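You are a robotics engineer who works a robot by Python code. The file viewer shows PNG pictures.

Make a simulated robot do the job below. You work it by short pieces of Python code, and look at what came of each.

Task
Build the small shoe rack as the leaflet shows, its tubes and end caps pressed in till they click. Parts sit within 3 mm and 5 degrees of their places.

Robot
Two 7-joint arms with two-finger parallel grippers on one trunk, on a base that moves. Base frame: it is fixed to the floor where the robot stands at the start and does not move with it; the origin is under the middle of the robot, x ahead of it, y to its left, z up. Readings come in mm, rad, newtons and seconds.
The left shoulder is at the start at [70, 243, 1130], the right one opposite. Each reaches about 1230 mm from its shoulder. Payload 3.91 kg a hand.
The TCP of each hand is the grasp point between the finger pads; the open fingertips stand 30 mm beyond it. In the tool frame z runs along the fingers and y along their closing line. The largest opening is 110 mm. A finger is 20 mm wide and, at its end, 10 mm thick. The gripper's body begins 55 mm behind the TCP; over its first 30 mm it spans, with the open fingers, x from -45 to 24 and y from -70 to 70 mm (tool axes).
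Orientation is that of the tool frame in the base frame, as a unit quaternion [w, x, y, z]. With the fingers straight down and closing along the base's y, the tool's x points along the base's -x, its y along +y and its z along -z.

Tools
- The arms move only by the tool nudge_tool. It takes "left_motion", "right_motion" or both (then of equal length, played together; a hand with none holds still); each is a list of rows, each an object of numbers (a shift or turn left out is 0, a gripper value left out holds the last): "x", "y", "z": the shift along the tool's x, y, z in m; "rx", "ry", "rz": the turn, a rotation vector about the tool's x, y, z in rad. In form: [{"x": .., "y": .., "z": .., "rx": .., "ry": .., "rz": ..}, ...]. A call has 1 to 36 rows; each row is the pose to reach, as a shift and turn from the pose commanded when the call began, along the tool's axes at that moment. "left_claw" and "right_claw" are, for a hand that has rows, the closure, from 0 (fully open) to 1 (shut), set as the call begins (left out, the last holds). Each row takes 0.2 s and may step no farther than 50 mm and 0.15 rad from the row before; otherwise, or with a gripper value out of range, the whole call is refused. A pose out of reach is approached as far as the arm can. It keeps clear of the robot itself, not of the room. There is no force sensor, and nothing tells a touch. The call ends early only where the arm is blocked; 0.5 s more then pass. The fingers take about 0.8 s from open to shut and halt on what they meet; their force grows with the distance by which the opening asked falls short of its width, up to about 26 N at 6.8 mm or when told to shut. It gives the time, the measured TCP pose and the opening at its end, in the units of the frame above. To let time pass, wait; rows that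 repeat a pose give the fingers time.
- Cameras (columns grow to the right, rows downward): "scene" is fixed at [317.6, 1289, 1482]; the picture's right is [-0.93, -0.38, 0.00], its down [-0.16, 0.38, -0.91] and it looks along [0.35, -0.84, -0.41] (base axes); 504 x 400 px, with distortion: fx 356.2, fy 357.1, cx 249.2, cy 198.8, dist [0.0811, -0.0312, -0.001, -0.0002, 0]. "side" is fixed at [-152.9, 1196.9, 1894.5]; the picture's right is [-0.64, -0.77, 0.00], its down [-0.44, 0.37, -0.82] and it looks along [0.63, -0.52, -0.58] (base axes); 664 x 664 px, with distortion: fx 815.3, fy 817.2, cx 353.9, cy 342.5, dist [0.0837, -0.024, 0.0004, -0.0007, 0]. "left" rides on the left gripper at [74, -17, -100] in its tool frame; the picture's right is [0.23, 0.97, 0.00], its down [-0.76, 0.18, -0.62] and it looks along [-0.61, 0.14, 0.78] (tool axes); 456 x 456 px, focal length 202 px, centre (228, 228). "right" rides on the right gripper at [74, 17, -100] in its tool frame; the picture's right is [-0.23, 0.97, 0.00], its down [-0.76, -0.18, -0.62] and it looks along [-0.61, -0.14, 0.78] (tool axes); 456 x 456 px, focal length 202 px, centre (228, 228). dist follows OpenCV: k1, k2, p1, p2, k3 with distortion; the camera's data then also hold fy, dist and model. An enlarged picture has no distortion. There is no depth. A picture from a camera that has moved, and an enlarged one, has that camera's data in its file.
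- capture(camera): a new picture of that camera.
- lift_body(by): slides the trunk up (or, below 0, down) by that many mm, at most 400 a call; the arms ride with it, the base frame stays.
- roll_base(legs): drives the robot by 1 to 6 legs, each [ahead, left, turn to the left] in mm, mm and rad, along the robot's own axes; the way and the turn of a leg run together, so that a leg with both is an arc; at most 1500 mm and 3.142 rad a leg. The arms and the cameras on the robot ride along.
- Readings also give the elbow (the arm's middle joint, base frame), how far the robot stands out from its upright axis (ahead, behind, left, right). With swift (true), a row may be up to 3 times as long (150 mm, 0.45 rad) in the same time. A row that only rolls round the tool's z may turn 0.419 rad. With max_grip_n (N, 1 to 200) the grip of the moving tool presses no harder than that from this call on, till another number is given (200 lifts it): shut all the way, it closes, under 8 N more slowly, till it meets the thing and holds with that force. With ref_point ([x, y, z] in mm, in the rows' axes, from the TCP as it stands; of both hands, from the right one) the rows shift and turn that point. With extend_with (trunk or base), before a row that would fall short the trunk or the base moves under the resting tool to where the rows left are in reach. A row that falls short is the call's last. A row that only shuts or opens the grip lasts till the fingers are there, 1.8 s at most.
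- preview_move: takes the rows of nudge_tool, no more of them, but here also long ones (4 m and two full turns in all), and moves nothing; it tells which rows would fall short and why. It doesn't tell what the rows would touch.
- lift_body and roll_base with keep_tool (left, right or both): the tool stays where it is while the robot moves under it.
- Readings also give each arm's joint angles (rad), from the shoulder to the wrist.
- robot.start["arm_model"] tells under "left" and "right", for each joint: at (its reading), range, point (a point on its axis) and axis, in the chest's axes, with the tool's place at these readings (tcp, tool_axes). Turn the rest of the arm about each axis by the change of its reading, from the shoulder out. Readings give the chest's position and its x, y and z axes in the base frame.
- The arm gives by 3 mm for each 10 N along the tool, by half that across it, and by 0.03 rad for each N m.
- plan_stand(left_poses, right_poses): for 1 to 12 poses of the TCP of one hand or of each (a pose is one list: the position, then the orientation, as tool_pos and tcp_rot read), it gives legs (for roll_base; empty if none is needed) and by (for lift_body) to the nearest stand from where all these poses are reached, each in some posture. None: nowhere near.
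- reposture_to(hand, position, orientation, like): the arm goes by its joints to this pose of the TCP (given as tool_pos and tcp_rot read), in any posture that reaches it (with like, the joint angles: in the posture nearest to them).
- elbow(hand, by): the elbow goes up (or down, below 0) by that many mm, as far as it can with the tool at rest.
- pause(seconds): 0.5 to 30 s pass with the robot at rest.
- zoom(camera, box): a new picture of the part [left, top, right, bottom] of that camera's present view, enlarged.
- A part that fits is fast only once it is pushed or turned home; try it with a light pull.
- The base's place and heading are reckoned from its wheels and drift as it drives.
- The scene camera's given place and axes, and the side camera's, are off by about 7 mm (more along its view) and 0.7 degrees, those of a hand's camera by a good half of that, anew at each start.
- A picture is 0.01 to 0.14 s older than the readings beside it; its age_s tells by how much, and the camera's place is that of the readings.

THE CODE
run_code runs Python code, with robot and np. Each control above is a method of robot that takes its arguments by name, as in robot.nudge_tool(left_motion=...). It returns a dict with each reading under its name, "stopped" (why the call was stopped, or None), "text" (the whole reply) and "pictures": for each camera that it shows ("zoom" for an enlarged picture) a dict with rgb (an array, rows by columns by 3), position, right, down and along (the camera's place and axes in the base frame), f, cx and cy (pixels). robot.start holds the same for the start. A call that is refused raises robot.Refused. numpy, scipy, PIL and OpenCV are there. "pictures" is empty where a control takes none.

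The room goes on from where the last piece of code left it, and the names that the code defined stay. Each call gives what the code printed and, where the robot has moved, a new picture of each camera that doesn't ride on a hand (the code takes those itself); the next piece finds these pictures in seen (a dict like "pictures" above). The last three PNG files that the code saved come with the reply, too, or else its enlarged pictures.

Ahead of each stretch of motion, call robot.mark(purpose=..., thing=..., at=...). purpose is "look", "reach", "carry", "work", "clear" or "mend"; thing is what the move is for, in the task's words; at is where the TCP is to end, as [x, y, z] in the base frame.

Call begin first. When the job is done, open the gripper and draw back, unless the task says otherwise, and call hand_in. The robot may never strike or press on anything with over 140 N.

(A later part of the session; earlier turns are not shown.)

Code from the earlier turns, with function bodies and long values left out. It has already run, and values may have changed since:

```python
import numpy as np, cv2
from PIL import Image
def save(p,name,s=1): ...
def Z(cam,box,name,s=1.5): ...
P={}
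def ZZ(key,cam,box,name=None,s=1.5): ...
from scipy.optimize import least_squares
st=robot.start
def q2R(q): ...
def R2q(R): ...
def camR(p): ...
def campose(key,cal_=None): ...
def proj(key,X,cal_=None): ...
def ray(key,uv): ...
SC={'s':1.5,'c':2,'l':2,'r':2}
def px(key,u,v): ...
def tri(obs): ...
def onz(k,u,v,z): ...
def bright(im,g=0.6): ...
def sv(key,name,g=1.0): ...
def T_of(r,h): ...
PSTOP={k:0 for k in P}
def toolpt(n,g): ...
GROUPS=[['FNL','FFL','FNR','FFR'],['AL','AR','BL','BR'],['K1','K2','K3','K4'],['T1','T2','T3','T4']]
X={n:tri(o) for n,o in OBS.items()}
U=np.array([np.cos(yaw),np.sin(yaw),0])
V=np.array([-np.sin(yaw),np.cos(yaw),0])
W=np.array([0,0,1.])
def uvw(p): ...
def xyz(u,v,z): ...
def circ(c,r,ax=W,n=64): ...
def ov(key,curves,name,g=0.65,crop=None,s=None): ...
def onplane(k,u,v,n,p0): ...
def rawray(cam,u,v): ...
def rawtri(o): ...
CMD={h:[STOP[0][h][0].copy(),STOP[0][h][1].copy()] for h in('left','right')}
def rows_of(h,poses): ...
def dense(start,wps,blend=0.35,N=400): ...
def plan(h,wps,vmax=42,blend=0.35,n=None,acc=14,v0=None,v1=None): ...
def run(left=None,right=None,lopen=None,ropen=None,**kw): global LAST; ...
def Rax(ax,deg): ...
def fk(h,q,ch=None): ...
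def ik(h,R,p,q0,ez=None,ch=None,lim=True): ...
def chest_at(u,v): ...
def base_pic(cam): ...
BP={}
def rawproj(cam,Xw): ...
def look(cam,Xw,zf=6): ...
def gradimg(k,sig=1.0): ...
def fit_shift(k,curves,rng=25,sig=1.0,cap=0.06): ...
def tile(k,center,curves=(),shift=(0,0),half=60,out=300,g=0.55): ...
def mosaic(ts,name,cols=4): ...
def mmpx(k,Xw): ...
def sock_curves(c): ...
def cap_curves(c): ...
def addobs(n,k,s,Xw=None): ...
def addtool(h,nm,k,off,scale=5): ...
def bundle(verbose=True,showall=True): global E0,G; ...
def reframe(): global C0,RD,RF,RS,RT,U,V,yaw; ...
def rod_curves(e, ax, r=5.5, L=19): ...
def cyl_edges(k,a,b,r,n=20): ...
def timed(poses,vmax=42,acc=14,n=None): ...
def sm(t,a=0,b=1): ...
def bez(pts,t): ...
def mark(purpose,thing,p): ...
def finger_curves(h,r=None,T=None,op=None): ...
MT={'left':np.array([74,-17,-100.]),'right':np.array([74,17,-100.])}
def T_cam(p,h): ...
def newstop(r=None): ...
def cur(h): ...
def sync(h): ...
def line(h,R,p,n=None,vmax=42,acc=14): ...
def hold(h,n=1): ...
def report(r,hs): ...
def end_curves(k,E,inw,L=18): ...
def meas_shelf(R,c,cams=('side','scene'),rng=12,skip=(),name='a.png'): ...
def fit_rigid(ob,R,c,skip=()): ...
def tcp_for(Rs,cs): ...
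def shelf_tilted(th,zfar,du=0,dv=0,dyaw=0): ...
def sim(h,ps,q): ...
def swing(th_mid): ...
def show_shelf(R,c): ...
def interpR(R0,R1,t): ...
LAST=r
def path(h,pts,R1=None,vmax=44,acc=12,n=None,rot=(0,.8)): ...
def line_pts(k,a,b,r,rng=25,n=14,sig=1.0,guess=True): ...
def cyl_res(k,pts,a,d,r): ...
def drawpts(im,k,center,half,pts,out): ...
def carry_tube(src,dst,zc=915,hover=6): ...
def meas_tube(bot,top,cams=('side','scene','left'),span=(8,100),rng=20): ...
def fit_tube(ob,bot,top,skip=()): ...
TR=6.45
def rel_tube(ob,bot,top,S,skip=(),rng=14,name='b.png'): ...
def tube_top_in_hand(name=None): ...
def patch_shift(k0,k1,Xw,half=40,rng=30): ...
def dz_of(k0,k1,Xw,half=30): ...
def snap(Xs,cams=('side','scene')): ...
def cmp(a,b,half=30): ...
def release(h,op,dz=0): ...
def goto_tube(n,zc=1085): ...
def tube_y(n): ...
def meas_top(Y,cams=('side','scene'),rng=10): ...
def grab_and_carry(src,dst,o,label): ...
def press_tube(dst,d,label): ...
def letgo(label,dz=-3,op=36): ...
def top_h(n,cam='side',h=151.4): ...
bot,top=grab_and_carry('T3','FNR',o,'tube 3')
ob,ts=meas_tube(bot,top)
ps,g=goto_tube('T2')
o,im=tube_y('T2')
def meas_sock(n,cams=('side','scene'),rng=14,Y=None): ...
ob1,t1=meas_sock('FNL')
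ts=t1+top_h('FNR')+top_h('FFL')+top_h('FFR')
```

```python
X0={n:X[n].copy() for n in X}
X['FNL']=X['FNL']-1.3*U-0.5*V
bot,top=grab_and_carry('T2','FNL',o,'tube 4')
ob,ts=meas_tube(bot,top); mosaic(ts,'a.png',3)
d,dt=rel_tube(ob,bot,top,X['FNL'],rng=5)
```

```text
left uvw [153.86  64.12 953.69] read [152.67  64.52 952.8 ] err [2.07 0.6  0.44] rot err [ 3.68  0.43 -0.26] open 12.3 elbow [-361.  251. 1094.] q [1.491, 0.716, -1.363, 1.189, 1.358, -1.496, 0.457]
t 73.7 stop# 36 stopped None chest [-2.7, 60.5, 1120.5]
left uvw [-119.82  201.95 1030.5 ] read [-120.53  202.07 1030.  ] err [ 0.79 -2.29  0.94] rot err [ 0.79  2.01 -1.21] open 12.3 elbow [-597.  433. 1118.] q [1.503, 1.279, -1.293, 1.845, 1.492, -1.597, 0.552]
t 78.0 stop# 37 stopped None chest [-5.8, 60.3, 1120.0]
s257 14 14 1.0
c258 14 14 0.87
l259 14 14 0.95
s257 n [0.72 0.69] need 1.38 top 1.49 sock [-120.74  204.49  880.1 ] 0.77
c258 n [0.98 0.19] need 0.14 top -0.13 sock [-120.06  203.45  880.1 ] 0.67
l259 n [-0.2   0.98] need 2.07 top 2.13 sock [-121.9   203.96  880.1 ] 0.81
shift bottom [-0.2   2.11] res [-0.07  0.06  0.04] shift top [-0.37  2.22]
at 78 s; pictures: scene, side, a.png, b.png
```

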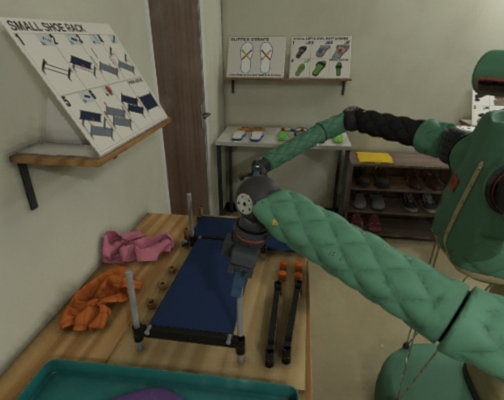

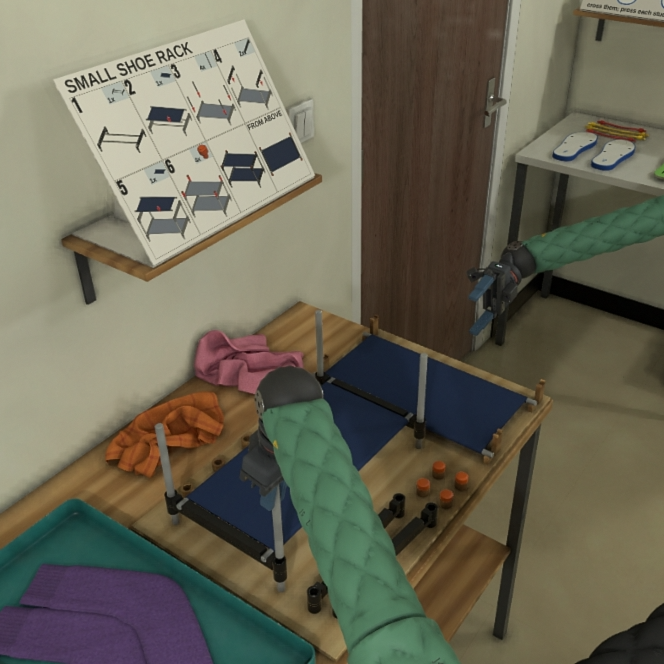

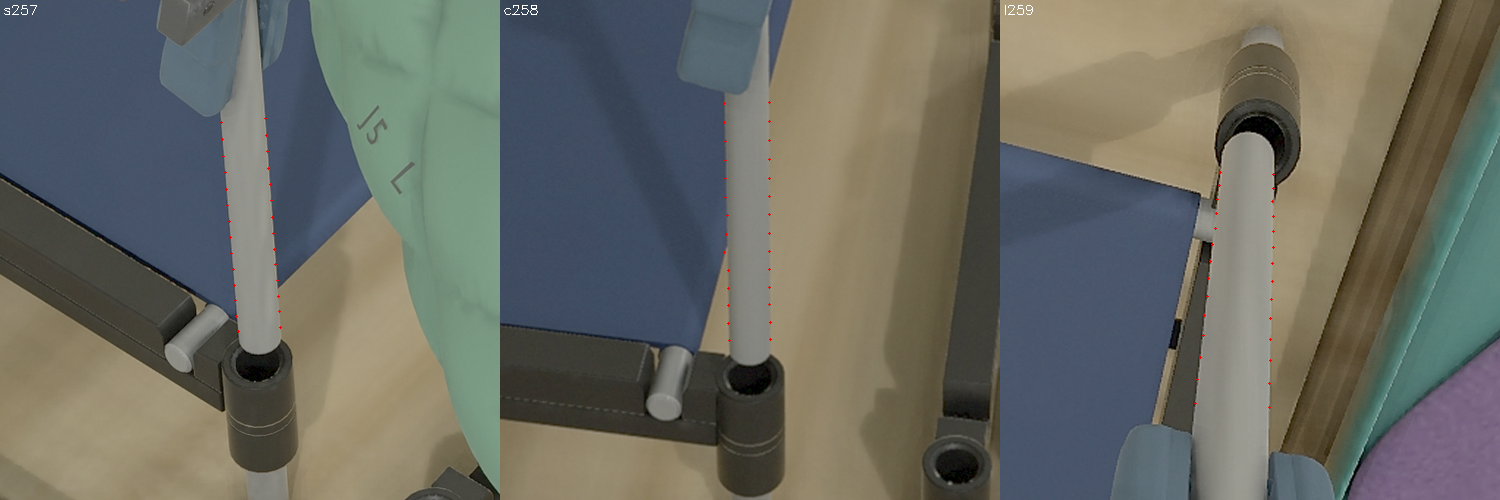

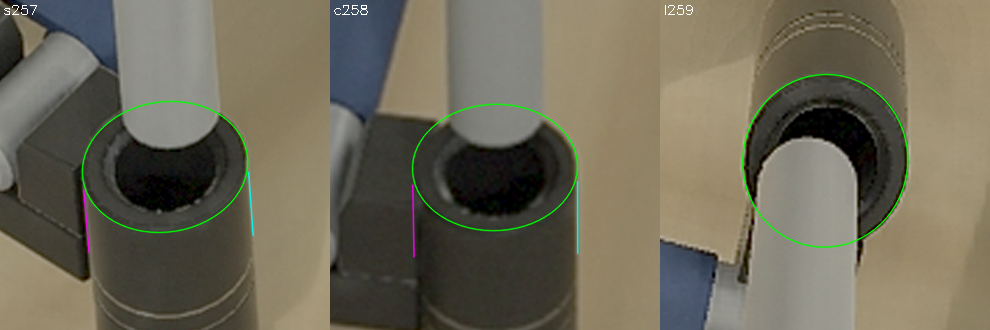

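```python
print(tube_top_in_hand()[:2])
press_tube('FNL',[-0.1,2.1],'tube 4')
```

```text
(np.float64(2.569369137998865), np.float64(0.5913889680565187))
left uvw [-120.14  205.64 1004.92] read [-121.18  206.46 1004.8 ] err [ 0.57 -0.7   8.36] rot err [0.07 1.65 0.44] open 12.3 elbow [-606.  433. 1115.] q [1.489, 1.292, -1.33, 1.847, 1.48, -1.548, 0.546]
t 80.0 stop# 38 stopped None chest [-7.5, 59.4, 1121.0]
went down 25.38920773996665 slip (np.float64(2.408350927545572), np.float64(0.580871099506613))
left uvw [-119.68  207.06 1008.6 ] read [-120.3   206.24 1008.5 ] err [ 1.03  0.71 -0.96] rot err [ 4.91  3.8  -1.36] open 12.3 elbow [-607.  432. 1114.] q [1.492, 1.29, -1.323, 1.848, 1.478, -1.562, 0.548]
t 81.1 stop# 39 stopped None chest [-4.7, 60.1, 1119.7]
   s [-130.  228. 1052.] dz, lateral, match (5.13, -0.93, 0.98)
   c [-130.  228. 1052.] dz, lateral, match (4.28, -1.6, 0.98)
   s [-121.  204.  860.] dz, lateral, match (3.23, -0.75, 0.91)
   c [-121.  204.  860.] dz, lateral, match (2.78, -0.68, 0.82)
at 81 s; pictures: scene, side, a.png
```

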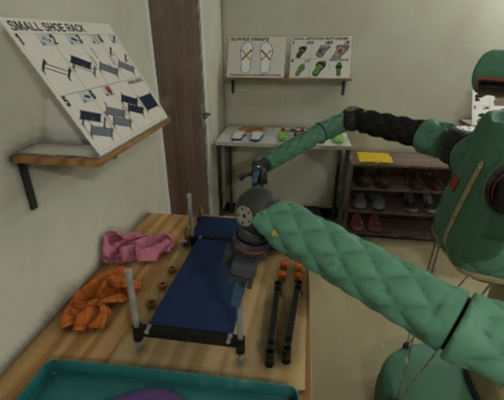

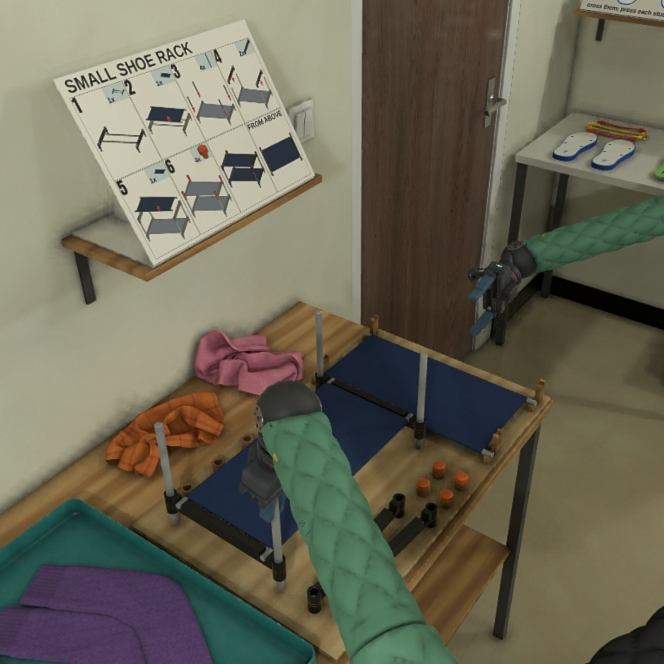

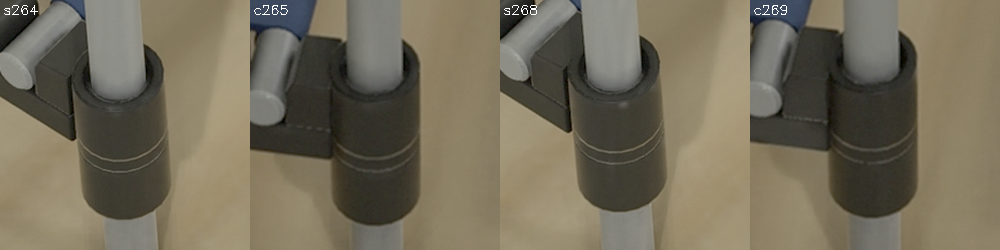

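```python
print(tube_top_in_hand()[:2])
letgo('tube 4',dz=-4,op=32)
def bar_pose(a,b):
    d=X[a]-X[b]; d[2]=0; d/=np.linalg.norm(d); return np.array([d,np.cross(-W,d),-W]).T,(X[a]+X[b])/2
RA,cA=bar_pose('AL','AR'); gA=cA-2*W
R,p=CMD['left']; up=p+62*W
D=[(R,p+(up-p)*t) for t in np.linspace(0,1,8)[:-1]]
a=up+30*W; b=gA.copy(); b[2]=1130
for t in np.linspace(0,1,100):
    D.append((interpR(R,RA,sm(t,0,.75)),bez([up,a,b,b-80*W,gA+100*W,gA+45*W],t)))
ps=timed(D,vmax=44,acc=10)
S=sim('left',ps,LAST['left_joint angles'])
def seg_dist(a,b,c,d):
    A=a+(b-a)*np.linspace(0,1,30)[:,None]; B=c+(d-c)*np.linspace(0,1,20)[:,None]; return np.linalg.norm(A[:,None]-B[None],axis=2).min()
def clear_arm(o,top=1031):
    return min(seg_dist(o[2],o[3],np.array([u,v,880.]),np.array([u,v,top])) for u in(-120,120) for v in(-205,205))
for (R_,p_),o in zip(ps,S): print(uvw(p_).round(),o[0],o[2].round(),round(clear_arm(o)),'cam',uvw(p_+R_@MT['left']).round())
```

```text
(np.float64(2.4196290493368107), np.float64(0.5816586121430751))
left uvw [-120.29  206.97 1007.09] read [-120.64  206.53 1006.  ] err [0.42 0.63 1.53] rot err [-0.24  0.84 -1.09] open 12.3 elbow [-613.  435. 1115.] q [1.487, 1.293, -1.323, 1.85, 1.478, -1.553, 0.548]
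t 81.7 stop# 40 stopped None chest [-4.8, 60.3, 1119.8]
left uvw [-120.01  206.64 1007.51] read [-120.4   206.27 1006.4 ] err [0.7  0.3  1.96] rot err [-0.67  1.57 -1.14] open 32.4 elbow [-606.  433. 1113.] q [1.487, 1.292, -1.323, 1.85, 1.48, -1.553, 0.548]
t 82.2 stop# 41 stopped None chest [-4.9, 60.0, 1119.9]
[-121.  206. 1011.] [ 1.47  1.28 -1.33  1.82  1.48 -1.54  0.53] [-603.  428. 1123.] 171 cam [-214.  189. 1094.]
[-121.  206. 1027.] [ 1.49  1.28 -1.32  1.82  1.49 -1.56  0.53] [-601.  427. 1126.] 186 cam [-214.  189. 1109.]
[-121.  206. 1052.] [ 1.52  1.27 -1.31  1.81  1.5  -1.6   0.53] [-597.  426. 1132.] 211 cam [-214.  189. 1134.]
[-125.  199. 1080.] [ 1.55  1.26 -1.29  1.81  1.53 -1.65  0.48] [-592.  424. 1139.] 238 cam [-218.  186. 1163.]
[-133.  182. 1089.] [ 1.56  1.25 -1.28  1.83  1.56 -1.67  0.38] [-588.  422. 1141.] 248 cam [-226.  181. 1173.]
[-141.  166. 1092.] [ 1.57  1.24 -1.28  1.85  1.58 -1.69  0.26] [-585.  421. 1142.] 253 cam [-232.  178. 1178.]
[-148.  153. 1092.] [ 1.57  1.24 -1.28  1.87  1.6  -1.7   0.15] [-581.  419. 1142.] 255 cam [-235.  176. 1179.]
[-154.  140. 1090.] [ 1.57  1.23 -1.28  1.89  1.62 -1.71  0.03] [-578.  418. 1142.] 255 cam [-236.  174. 1179.]
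[-160.  129. 1086.] [ 1.56  1.22 -1.28  1.9   1.63 -1.72 -0.09] [-574.  416. 1141.] 254 cam [-235.  173. 1176.]
[-165.  119. 1079.] [ 1.56  1.21 -1.29  1.92  1.64 -1.73 -0.21] [-570.  414. 1140.] 251 cam [-232.  171. 1172.]
[-170.  110. 1070.] [ 1.55  1.21 -1.29  1.93  1.64 -1.74 -0.33] [-567.  413. 1137.] 246 cam [-227.  170. 1164.]
[-174.  101. 1058.] [ 1.54  1.2  -1.3   1.94  1.64 -1.74 -0.46] [-563.  411. 1134.] 238 cam [-221.  167. 1154.]
[-178.   94. 1042.] [ 1.52  1.2  -1.31  1.96  1.63 -1.74 -0.58] [-560.  410. 1130.] 228 cam [-213.  164. 1139.]
[-182.   87. 1016.] [ 1.49  1.19 -1.33  1.97  1.61 -1.72 -0.71] [-558.  409. 1123.] 212 cam [-205.  160. 1115.]
[-184.   82.  974.] [ 1.45  1.19 -1.36  1.99  1.57 -1.68 -0.77] [-559.  409. 1112.] 187 cam [-201.  156. 1074.]
[-185.   80.  939.] [ 1.41  1.19 -1.38  1.99  1.54 -1.63 -0.77] [-561.  409. 1102.] 167 cam [-202.  154. 1039.]
[-185.   80.  914.] [ 1.38  1.19 -1.4   1.99  1.51 -1.59 -0.77] [-562.  409. 1095.] 155 cam [-202.  154. 1014.]
[-185.   80.  899.] [ 1.37  1.19 -1.41  1.99  1.49 -1.57 -0.78] [-562.  409. 1091.] 149 cam [-202.  154.  999.]
[-185.   80.  893.] [ 1.36  1.19 -1.41  1.99  1.49 -1.56 -0.78] [-562.  409. 1089.] 147 cam [-202.  154.  993.]
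at 82 s; pictures: scene, side, 370_zoom.png
```

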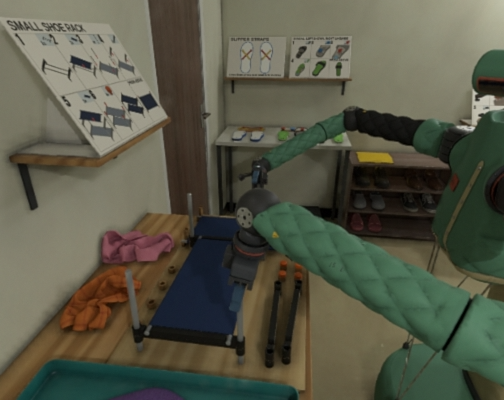

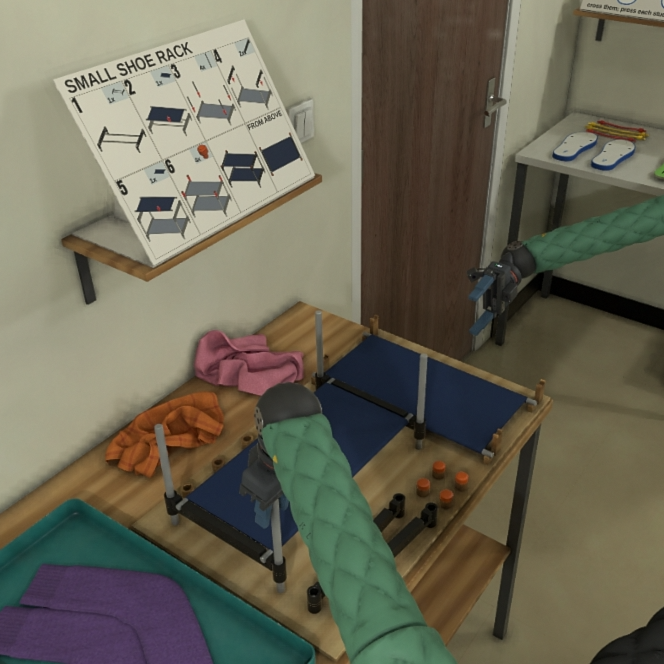

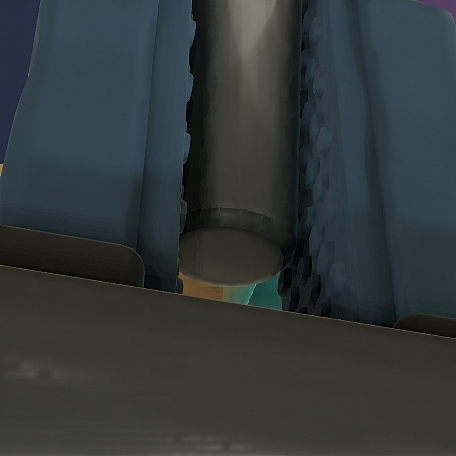

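```python
D.append((RA,gA)); ps=timed(D,vmax=44,acc=9)
mark('reach','side bar 1',gA)
r=run(left=ps)
def bar_edges(c,d,w=8.0,z=0,L=(-80,80),n=30):
    s=np.cross(W,d); return [c+sg*w*s+z*W+np.linspace(*L,n)[:,None]*d for sg in(1,-1)]
k=look('left',gA+35*RA[:,0],zf=2.5)
cv=bar_edges(cA,RA[:,0],L=(15,80)); s,v=fit_shift(k,cv,rng=10); print(s*mmpx(k,cA+40*RA[:,0]),v)
ov(k,cv+finger_curves('left',T=cur('left')),'a.png',g=.5)
print((cA-cur('left')[1])@cur('left')[0])
ts=top_h('FNL')+top_h('FNL','scene')+top_h('FFL','scene'); mosaic(ts,'b.png',6)
```

```text
left uvw [-186.11   80.    848.06] read [-186.14   79.42  848.1 ] err [-1.2  -0.08  0.09] rot err [-0.97  0.62  2.87] open 32.4 elbow [-566.  415. 1069.] q [1.319, 1.199, -1.422, 2.011, 1.445, -1.525, -0.756]
t 86.9 stop# 42 stopped None chest [-5.8, 59.7, 1118.9]
[1.84 2.25] 0.173430828496605
[ 0.07  1.2  -1.91]
FNL side height over socket 152.1 0.8 0.64
FNL scene height over socket 152.58 0.86 0.65
FFL scene height over socket 151.9 0.91 0.66
at 87 s; pictures: scene, side, a.png, b.png
```

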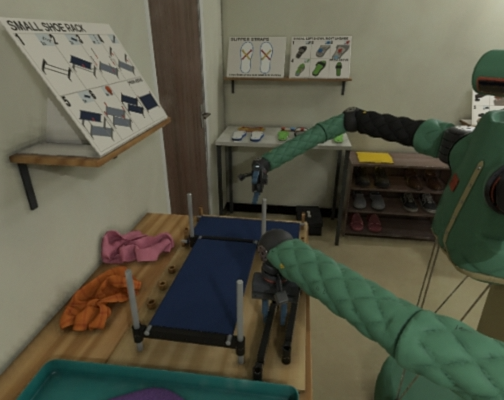

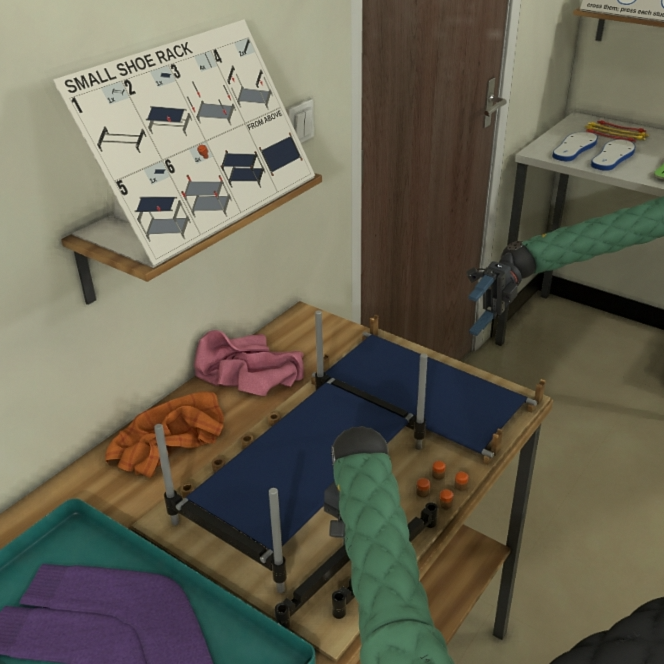

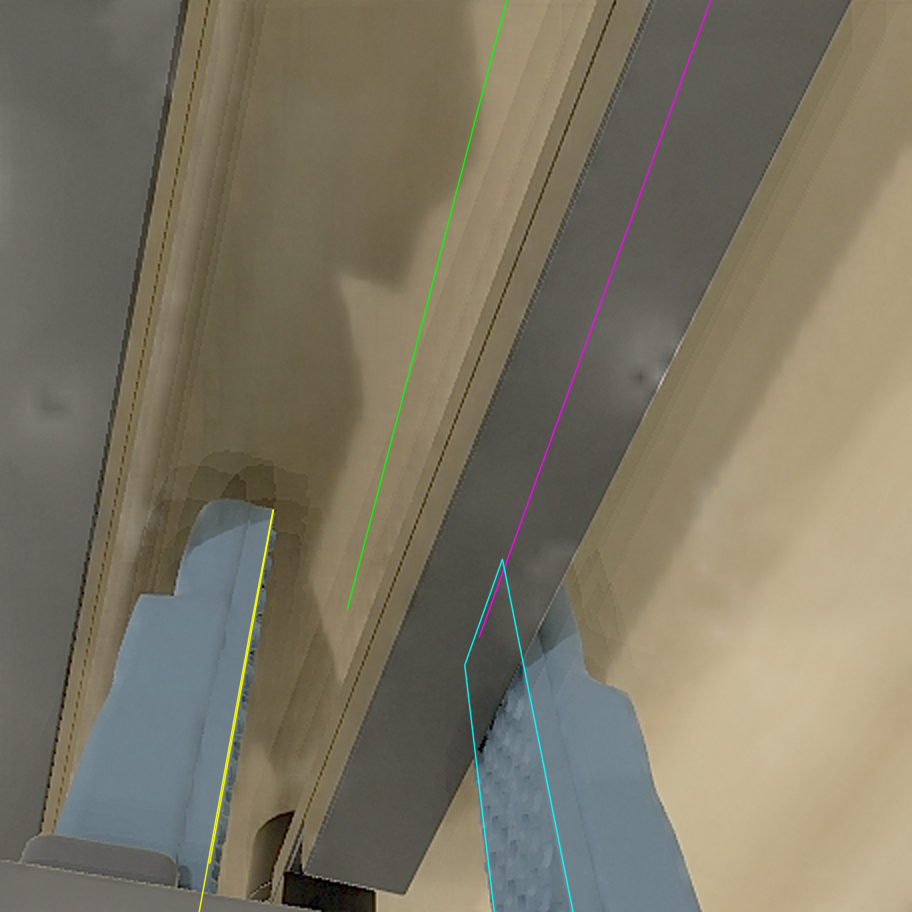

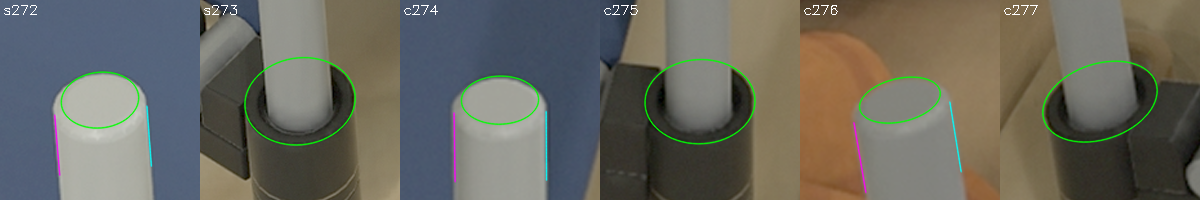

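```python
k1=look('side',xyz(-170,170,835),zf=5); sv(k1,'a.png',.6)
k2=look('scene',xyz(-180,120,835),zf=4); sv(k2,'b.png',.6)
save(BP['left'][1],'c.png',2)
```

```text
at 87 s; pictures: a.png, b.png, c.png
```

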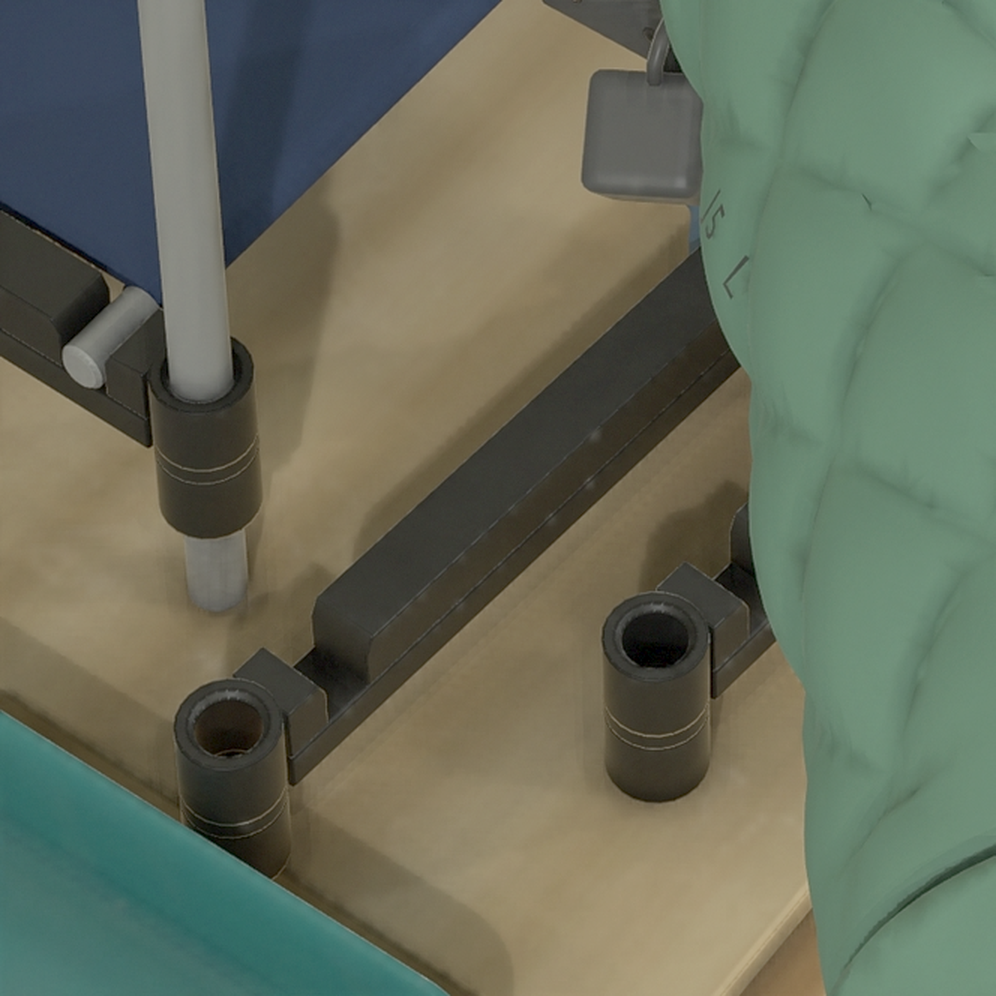

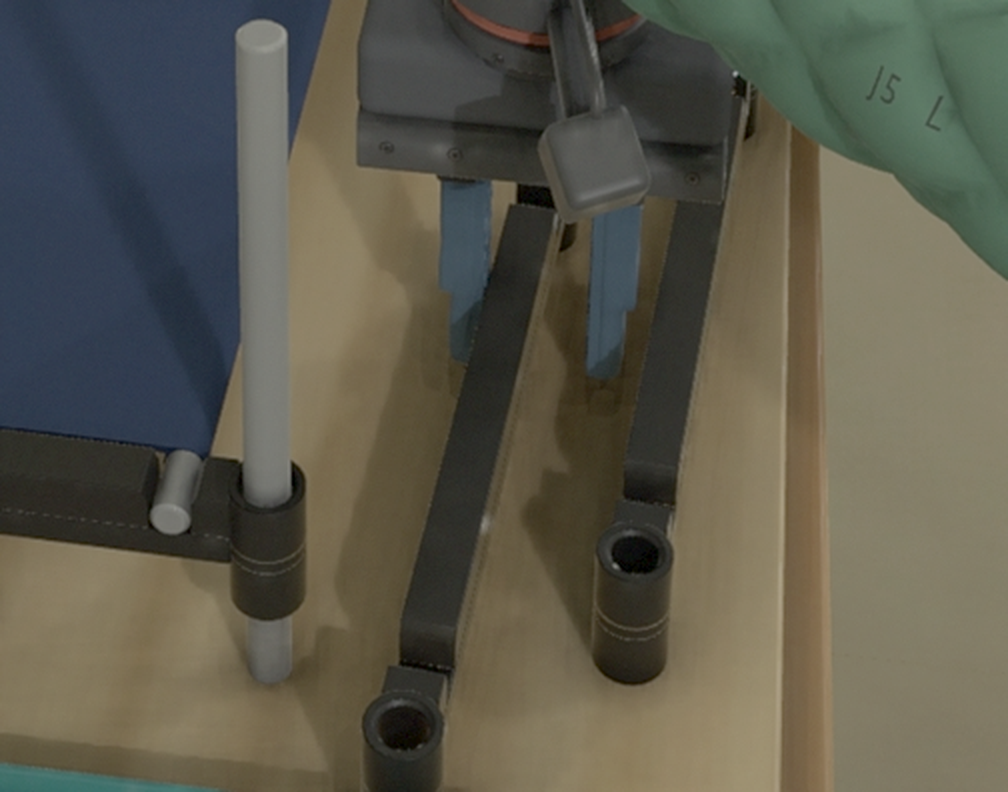

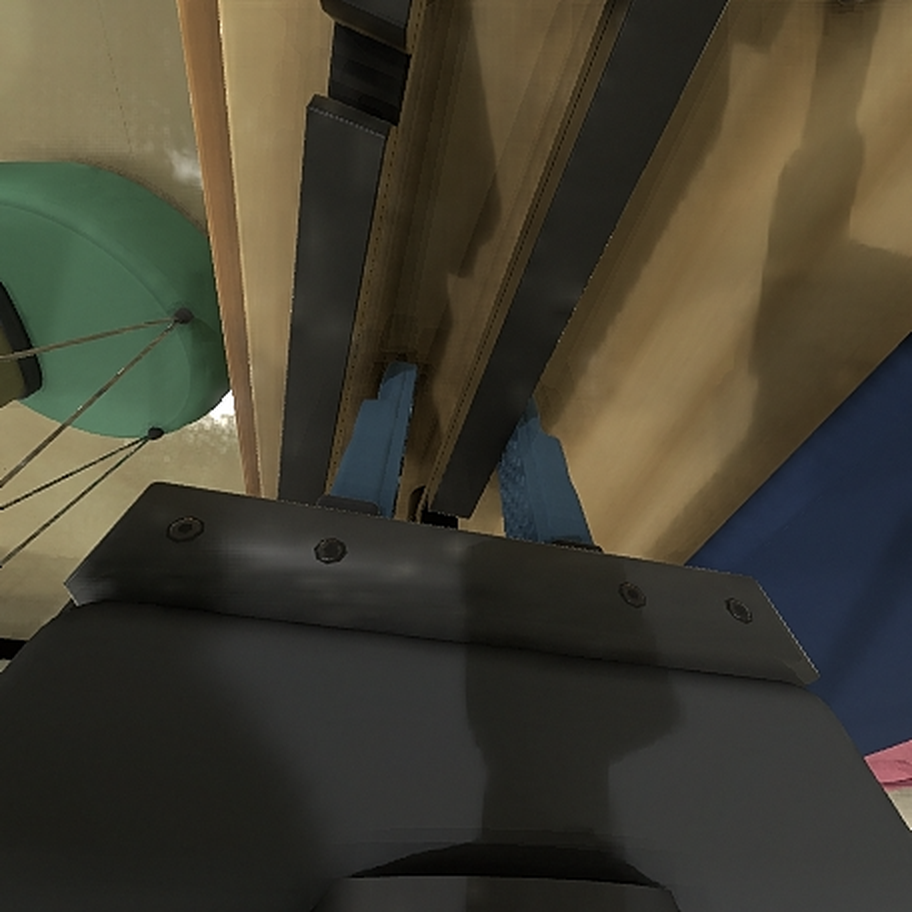

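```python
Y=tri([(k1,229,727),(k2,402,725)]); print('AL',uvw(Y))
Y[2]=X['AL'][2]
o1,ts=meas_sock('AL',Y=Y,rng=10); Ya=tri(o1); print(uvw(Ya))
o2,t2=meas_sock('BL',rng=8); o3,t3=meas_sock('BR',rng=8)
kl='l270' if 'l270' in P else None
kl=[k for k in P if k[0]=='l' and PSTOP.get(k)==42][0]; print(kl)
for u,v in[(303,873),(404,893),(657,0),(850,0)]: print(uvw(onz(kl,u,v,850)))
mosaic(ts+t2+t3,'a.png',6)
a=st['pictures']['side']['rgb'].astype(float); b=base_pic('side')['rgb'].astype(float)
Image.fromarray(np.hstack([a[440:,:400],b[440:,:400],np.clip(np.abs(a-b)[440:,:400]*5,0,255)]).astype(np.uint8)).save('b.png')
```

```text
AL [-164.65  251.8   848.55]
AL s280 [-165.2   252.5   850.03] 0.79
AL c281 [-165.32  251.78  850.03] 0.82
[-165.52  252.79  850.94]
BL s282 [-221.8   185.49  849.97] 0.83
BL c283 [-221.66  184.58  849.97] 0.8
BR s284 [-241.45  -53.47  849.78] 0.85
BR c285 [-237.61  -56.1   849.78] 0.22
l271
[-189.36   50.88  850.  ]
[-174.29   50.36  850.  ]
[-181.45  156.8   850.  ]
[-166.36  160.48  850.  ]
at 87 s; pictures: a.png, b.png
```

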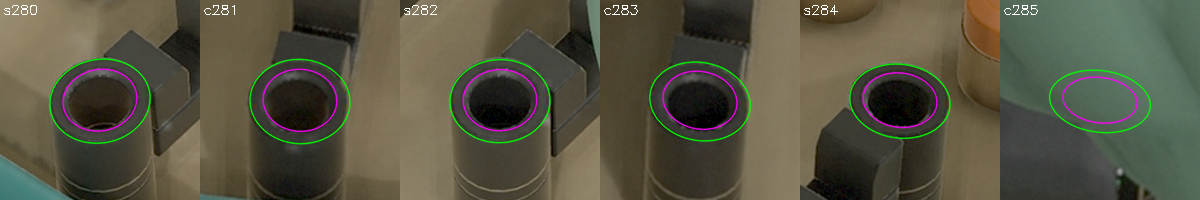

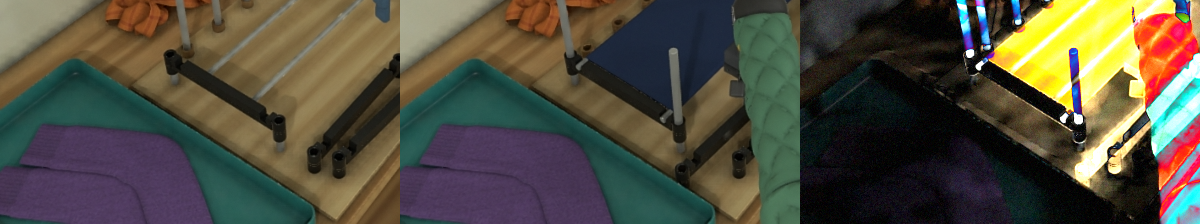

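```python
X['AL']=xyz(-165.3,252.2,850); dd=(0.0748*U+0.9972*V); X['AR']=X['AL']-239.4*dd
RA,cA=bar_pose('AL','AR'); gA=cA-2*W+0.6*U
mark('mend','side bar 1 (it had shifted)',gA)
R,p=CMD['left']
r=run(left=path('left',[p+8*U+8*V,gA],RA,vmax=20,acc=8))
k=look('left',gA+35*RA[:,0],zf=2.5)
cv=bar_edges(cA,RA[:,0],w=7.7,L=(-10,80))
ov(k,cv+finger_curves('left',T=cur('left')),'a.png',g=.5)
print((cA-cur('left')[1])@cur('left')[0])
```

```text
left uvw [-174.29  130.83  850.18] read [-173.13  131.21  848.9 ] err [-0.63 -2.01  2.18] rot err [-3.1   4.89  1.16] open 32.4 elbow [-586.  426. 1076.] q [1.333, 1.243, -1.435, 1.944, 1.468, -1.511, -0.944]
t 88.3 stop# 43 stopped None chest [-5.8, 60.0, 1119.1]
[ 2.   -0.11  0.17]
at 88 s; pictures: scene, side, a.png
```

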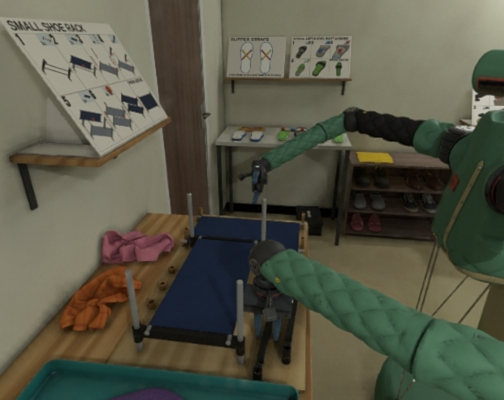

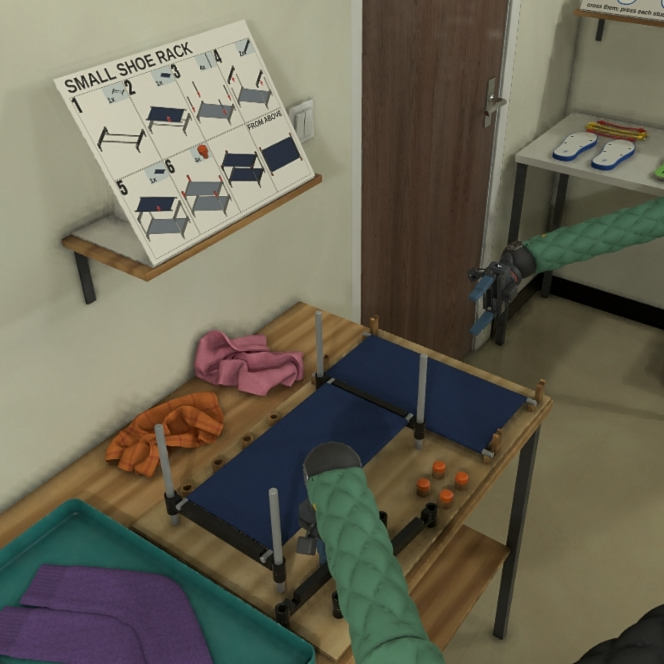

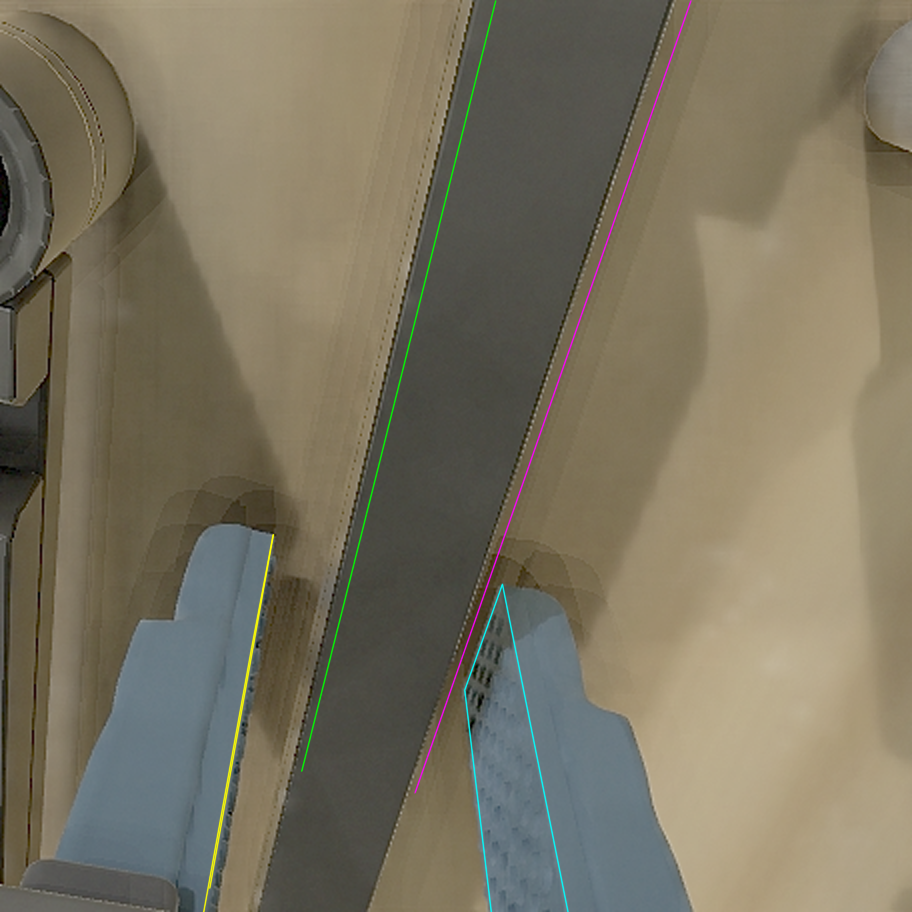

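```python
r=run(left=hold('left'),lopen=0)
TOP={};ts=[]
for n in GROUPS[0]:
    Y,t=meas_top(X[n]+151.6*W,rng=10); TOP[n]=Y; ts+=[cv2.resize(a,(200,200)) for a in t]; print(n,uvw(Y))
mosaic(ts,'a.png',4)
def carry_bar(n1,n2,cbar,hover=7):
    R,p=CMD['left']; d=TOP[n1]-TOP[n2]; d[2]=0; d/=np.linalg.norm(d)   # n1 near, n2 far
    R1=np.array([d,np.cross(-W,d),-W]).T; off=R.T@(p-cbar)      # cbar: middle of the sockets' tops
    c1=(TOP[n1]+TOP[n2])/2; c1[2]=1031.6+hover+40; end=c1+R1@off
    up=p+150*W; a=p.copy();a[2]=1125; b=end.copy(); b[2]=1120
    D=[(R,p+(up-p)*t) for t in np.linspace(0,1,10)[:-1]]
    for t in np.linspace(0,1,120): D.append((interpR(R,R1,sm(t,.2,.92)),bez([up,a,a,b,b,end],t)))
    # clearance of the bar to the tubes
    m=1e9
    for R_,p_ in D[:-12]:
        c=p_-R_@off; e0,e1=c+R_[:,0]*120-29*W,c-R_[:,0]*120-29*W
        for n in TOP: m=min(m,seg_dist(e0,e1,TOP[n]-150*W,TOP[n]))
    print('bar axis to tube axis, least',m)
    return D,R1,c1,off
cbar=cA-1.1*RA[:,1]
D,R1,c1,off=carry_bar('FNL','FFL',cbar); ps=timed(D,vmax=40,acc=9)
S=sim('left',ps,LAST['left_joint angles'])
for (R_,p_),o in list(zip(ps,S))[::2]: print(uvw(p_).round(),o[0],o[2].round(),round(clear_arm(o)))
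print(robot.preview_move(left_motion=rows_of('left',ps))['text'])
```

```text
left uvw [-173.7   132.07  848.13] read [-173.52  131.72  848.4 ] err [-0.04 -0.77  0.13] rot err [-2.63 -3.11  1.27] open 15.4 elbow [-586.  426. 1077.] q [1.332, 1.246, -1.435, 1.95, 1.461, -1.504, -0.942]
t 88.9 stop# 44 stopped None chest [-5.9, 60.0, 1119.2]
FNL [-120.44  205.96 1032.31]
FFL [ 119.26  204.71 1031.59]
FNR [-121.99 -204.47 1030.86]
FFR [ 117.79 -205.1  1030.64]
bar axis to tube axis, least 35.26290358679727
[-174.  133.  853.] [ 1.32  1.23 -1.44  1.92  1.46 -1.5  -0.96] [-583.  418. 1084.] 91
[-174.  133.  888.] [ 1.36  1.24 -1.42  1.93  1.49 -1.55 -0.96] [-584.  419. 1093.] 101
[-174.  133.  955.] [ 1.43  1.24 -1.38  1.93  1.55 -1.64 -0.96] [-583.  419. 1110.] 145
[-173.  133. 1032.] [ 1.52  1.23 -1.33  1.91  1.62 -1.75 -0.96] [-575.  417. 1129.] 208
[-150.  143. 1100.] [ 1.59  1.18 -1.3   1.82  1.66 -1.85 -0.93] [-552.  406. 1148.] 255
[-118.  157. 1113.] [ 1.61  1.14 -1.3   1.72  1.64 -1.87 -0.73] [-532.  395. 1153.] 255
[ -92.  168. 1117.] [ 1.62  1.1  -1.31  1.64  1.62 -1.87 -0.52] [-516.  386. 1156.] 251
[ -67.  178. 1117.] [ 1.63  1.07 -1.32  1.57  1.6  -1.87 -0.31] [-502.  377. 1158.] 246
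[ -45.  188. 1116.] [ 1.63  1.04 -1.33  1.5   1.58 -1.87 -0.1 ] [-488.  368. 1159.] 241
[ -24.  197. 1112.] [ 1.63  1.01 -1.33  1.43  1.56 -1.86  0.12] [-475.  359. 1160.] 235
[  -8.  204. 1103.] [ 1.62  0.99 -1.34  1.38  1.55 -1.85  0.31] [-466.  352. 1158.] 226
[  -1.  207. 1082.] [ 1.6   0.99 -1.35  1.37  1.54 -1.82  0.37] [-464.  351. 1150.] 209
every row is in reach
at 89 s; pictures: scene, side, a.png
```

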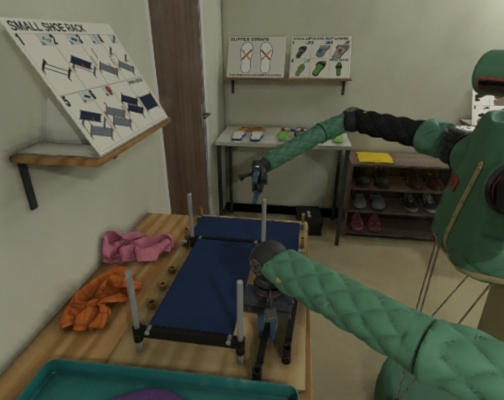

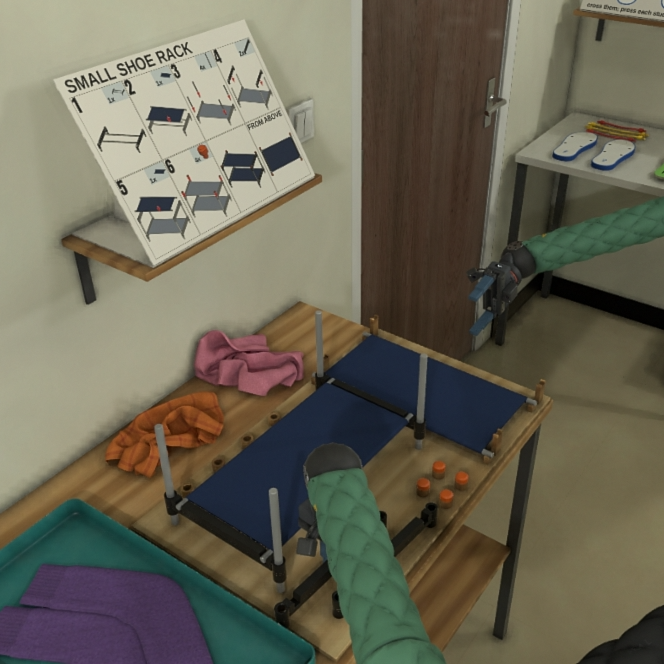

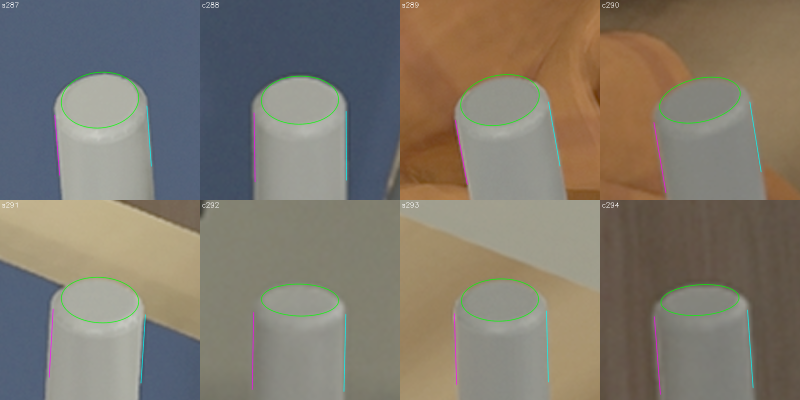

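```python
mark('carry','side bar 1',ps[-1][1])
r=run(left=ps)
def bar_sock_curves(k,S):   # S: top centre of the socket
    return [circ(S-.3*W,11),circ(S,8.1)]
def meas_bar(n1,n2,c1,R1,cams=('side','scene'),rng=14,name='a.png'):
    ts=[];res={}
    for n,sg in((n1,1),(n2,-1)):
        S=c1+sg*119.7*R1[:,0]
        for cam in cams:
            k=look(cam,S-40*W); cv=bar_sock_curves(k,S); s,v=fit_shift(k,cv,rng=rng)
            a,b=TOP[n]-22*W,TOP[n]-60*W
            es,v2=line_pts(k,a,b,TR,rng=8,n=10); pts=np.vstack(es)
            res[n,cam]=(k,proj(k,S)+s,v,pts,v2)
            half=55/mmpx(k,S); im=tile(k,S-42*W,[],half=half,out=440); c=proj(k,S-42*W); sc=440/(2*half)
            for cu in cv: cv2.polylines(im,[np.round(((proj(k,cu)+s-c)*sc+219.5)*16).astype(np.int32)],False,(0,255,0),1,cv2.LINE_AA,4)
            ts.append(drawpts(im,k,S-42*W,half,pts,440)[:,90:350]); print(n,k,round(v,2),round(v2,2),s*mmpx(k,S))
    mosaic(ts,name,6); return res
def solve_bar(res,n1,n2,c1,R1,skip=()):
    out={}
    for n,sg in((n1,1),(n2,-1)):
        S=c1+sg*119.7*R1[:,0]; A=[];e=[];obs=[]
        for (nn,cam),(k,uv,v,pts,v2) in res.items():
            if nn!=n or k in skip: continue
            R,t=campose(k); nr=np.cross(W,TOP[n]-t); nr/=np.linalg.norm(nr)
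            x=least_squares(lambda x:np.r_[cyl_res(k,pts,TOP[n]+x[0]*nr,W,TR+x[1]),x[1]],[0,0],loss='soft_l1',f_scale=.15).x
            o,dr=ray(k,uv); q=o+dr*((S-o)@dr); A.append([nr@U,nr@V]); e.append(nr@(TOP[n]-q)+x[0]); obs.append((k,*(uv*SC[k[0]])))
            print('  ',n,k,np.array(A[-1]),round(e[-1],2))
        out[n]=(np.array(A),np.array(e),obs)
        if len(obs)>1: print(n,'need',np.linalg.lstsq(np.array(A),np.array(e),rcond=None)[0],'socket top',uvw(tri(obs)),'tube',uvw(TOP[n]))
    A=[];e=[]
    for n,sg in((n1,-1),(n2,1)):
        for a,ee in zip(*out[n][:2]): A.append([a[0],a[1],a[1]*sg]); e.append(ee)
    x=np.linalg.lstsq(np.array(A),np.array(e),rcond=None)[0]; print('du,dv,dv at far end by yaw',x,'res',np.array(A)@x-e); return x
res=meas_bar('FNL','FFL',c1,R1); x=solve_bar(res,'FNL','FFL',c1,R1)
```

```text
left uvw [   0.93  207.52 1078.95] read [  -0.    206.73 1077.4 ] err [1.56 0.49 2.35] rot err [-1.42 -2.36 -3.16] open 15.4 elbow [-470.  361. 1142.] q [1.613, 1.002, -1.33, 1.405, 1.543, -1.836, 0.393]
t 94.0 stop# 45 stopped None chest [-4.3, 61.0, 1119.3]
FNL s295 0.12 0.12 [2.25 0.45]
FNL c296 0.87 0.97 [-0.   -1.22]
FFL s297 0.83 0.99 [-0.33 -0.41]
FFL c298 0.83 0.99 [ 0.17 -1.37]
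   FNL s295 [0.72 0.69] 3.14
   FNL c296 [0.98 0.19] -0.01
FNL need [-1.08  5.66] socket top [-120.25  202.96 1076.98] tube [-120.44  205.96 1032.31]
   FFL s297 [0.6 0.8] -0.22
   FFL c298 [0.86 0.52] 0.42
FFL need [ 1.19 -1.16] socket top [ 117.68  206.15 1081.06] tube [ 119.26  204.71 1031.59]
du,dv,dv at far end by yaw [-0.59  2.82 -2.18] res [-0.1   0.36  0.38 -0.6 ]
at 94 s; pictures: scene, side, a.png
```

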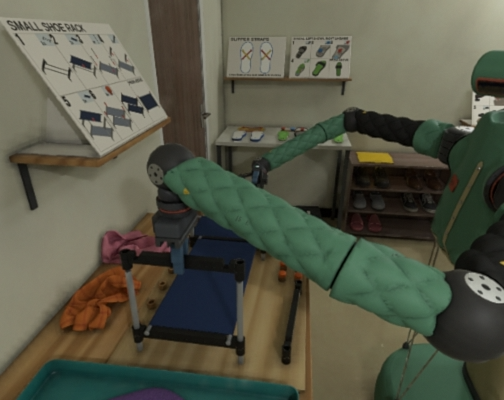

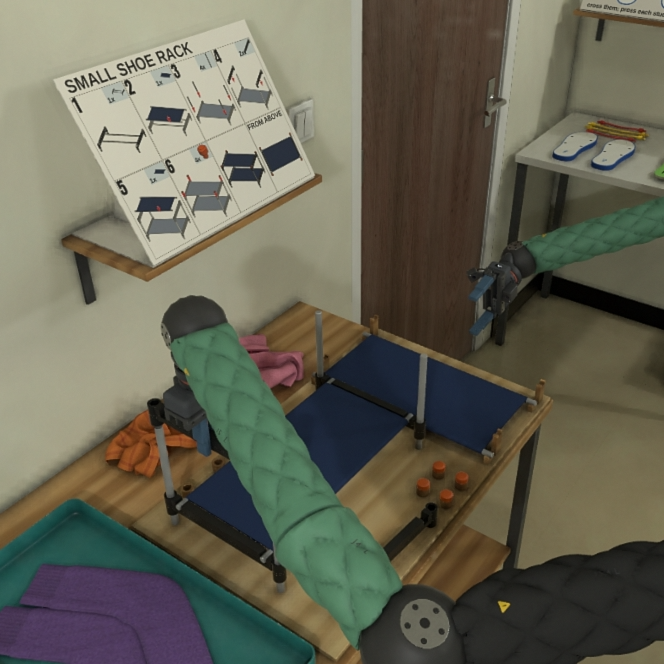

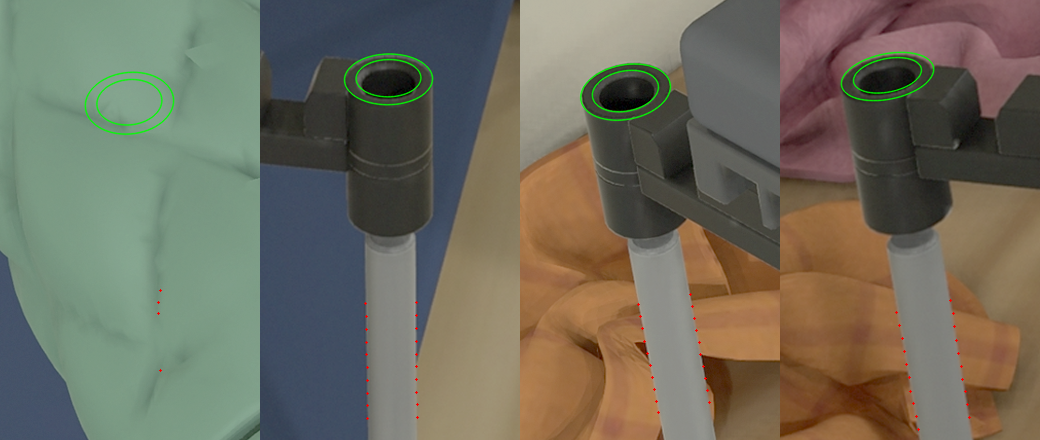

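```python
def hand_check(n1,n2):
    R,t=cur('left'); k=look('left',t+R@[60,0,150],zf=1.6)
    cs=[]
    for n in(n1,n2):
        b=TOP[n].copy(); b[2]=880; cs+=cyl_edges(k,b,b+(150 if n==n2 else 60)*W,TR)
    cs+=bar_edges(t+R@[0,0,-1.5],R[:,0],w=7.7,L=(10,85))
    ov(k,cs,'a.png',g=.55)
    k2=look('left',TOP[n1]-140*W,zf=6); b=TOP[n1].copy(); b[2]=880
    ov(k2,cyl_edges(k2,b,b+60*W,TR)+[circ(b,11)],'b.png',g=.55,s=1.3); return k,k2
k,k2=hand_check('FNL','FFL')
```

```text
at 94 s; pictures: a.png, b.png
```

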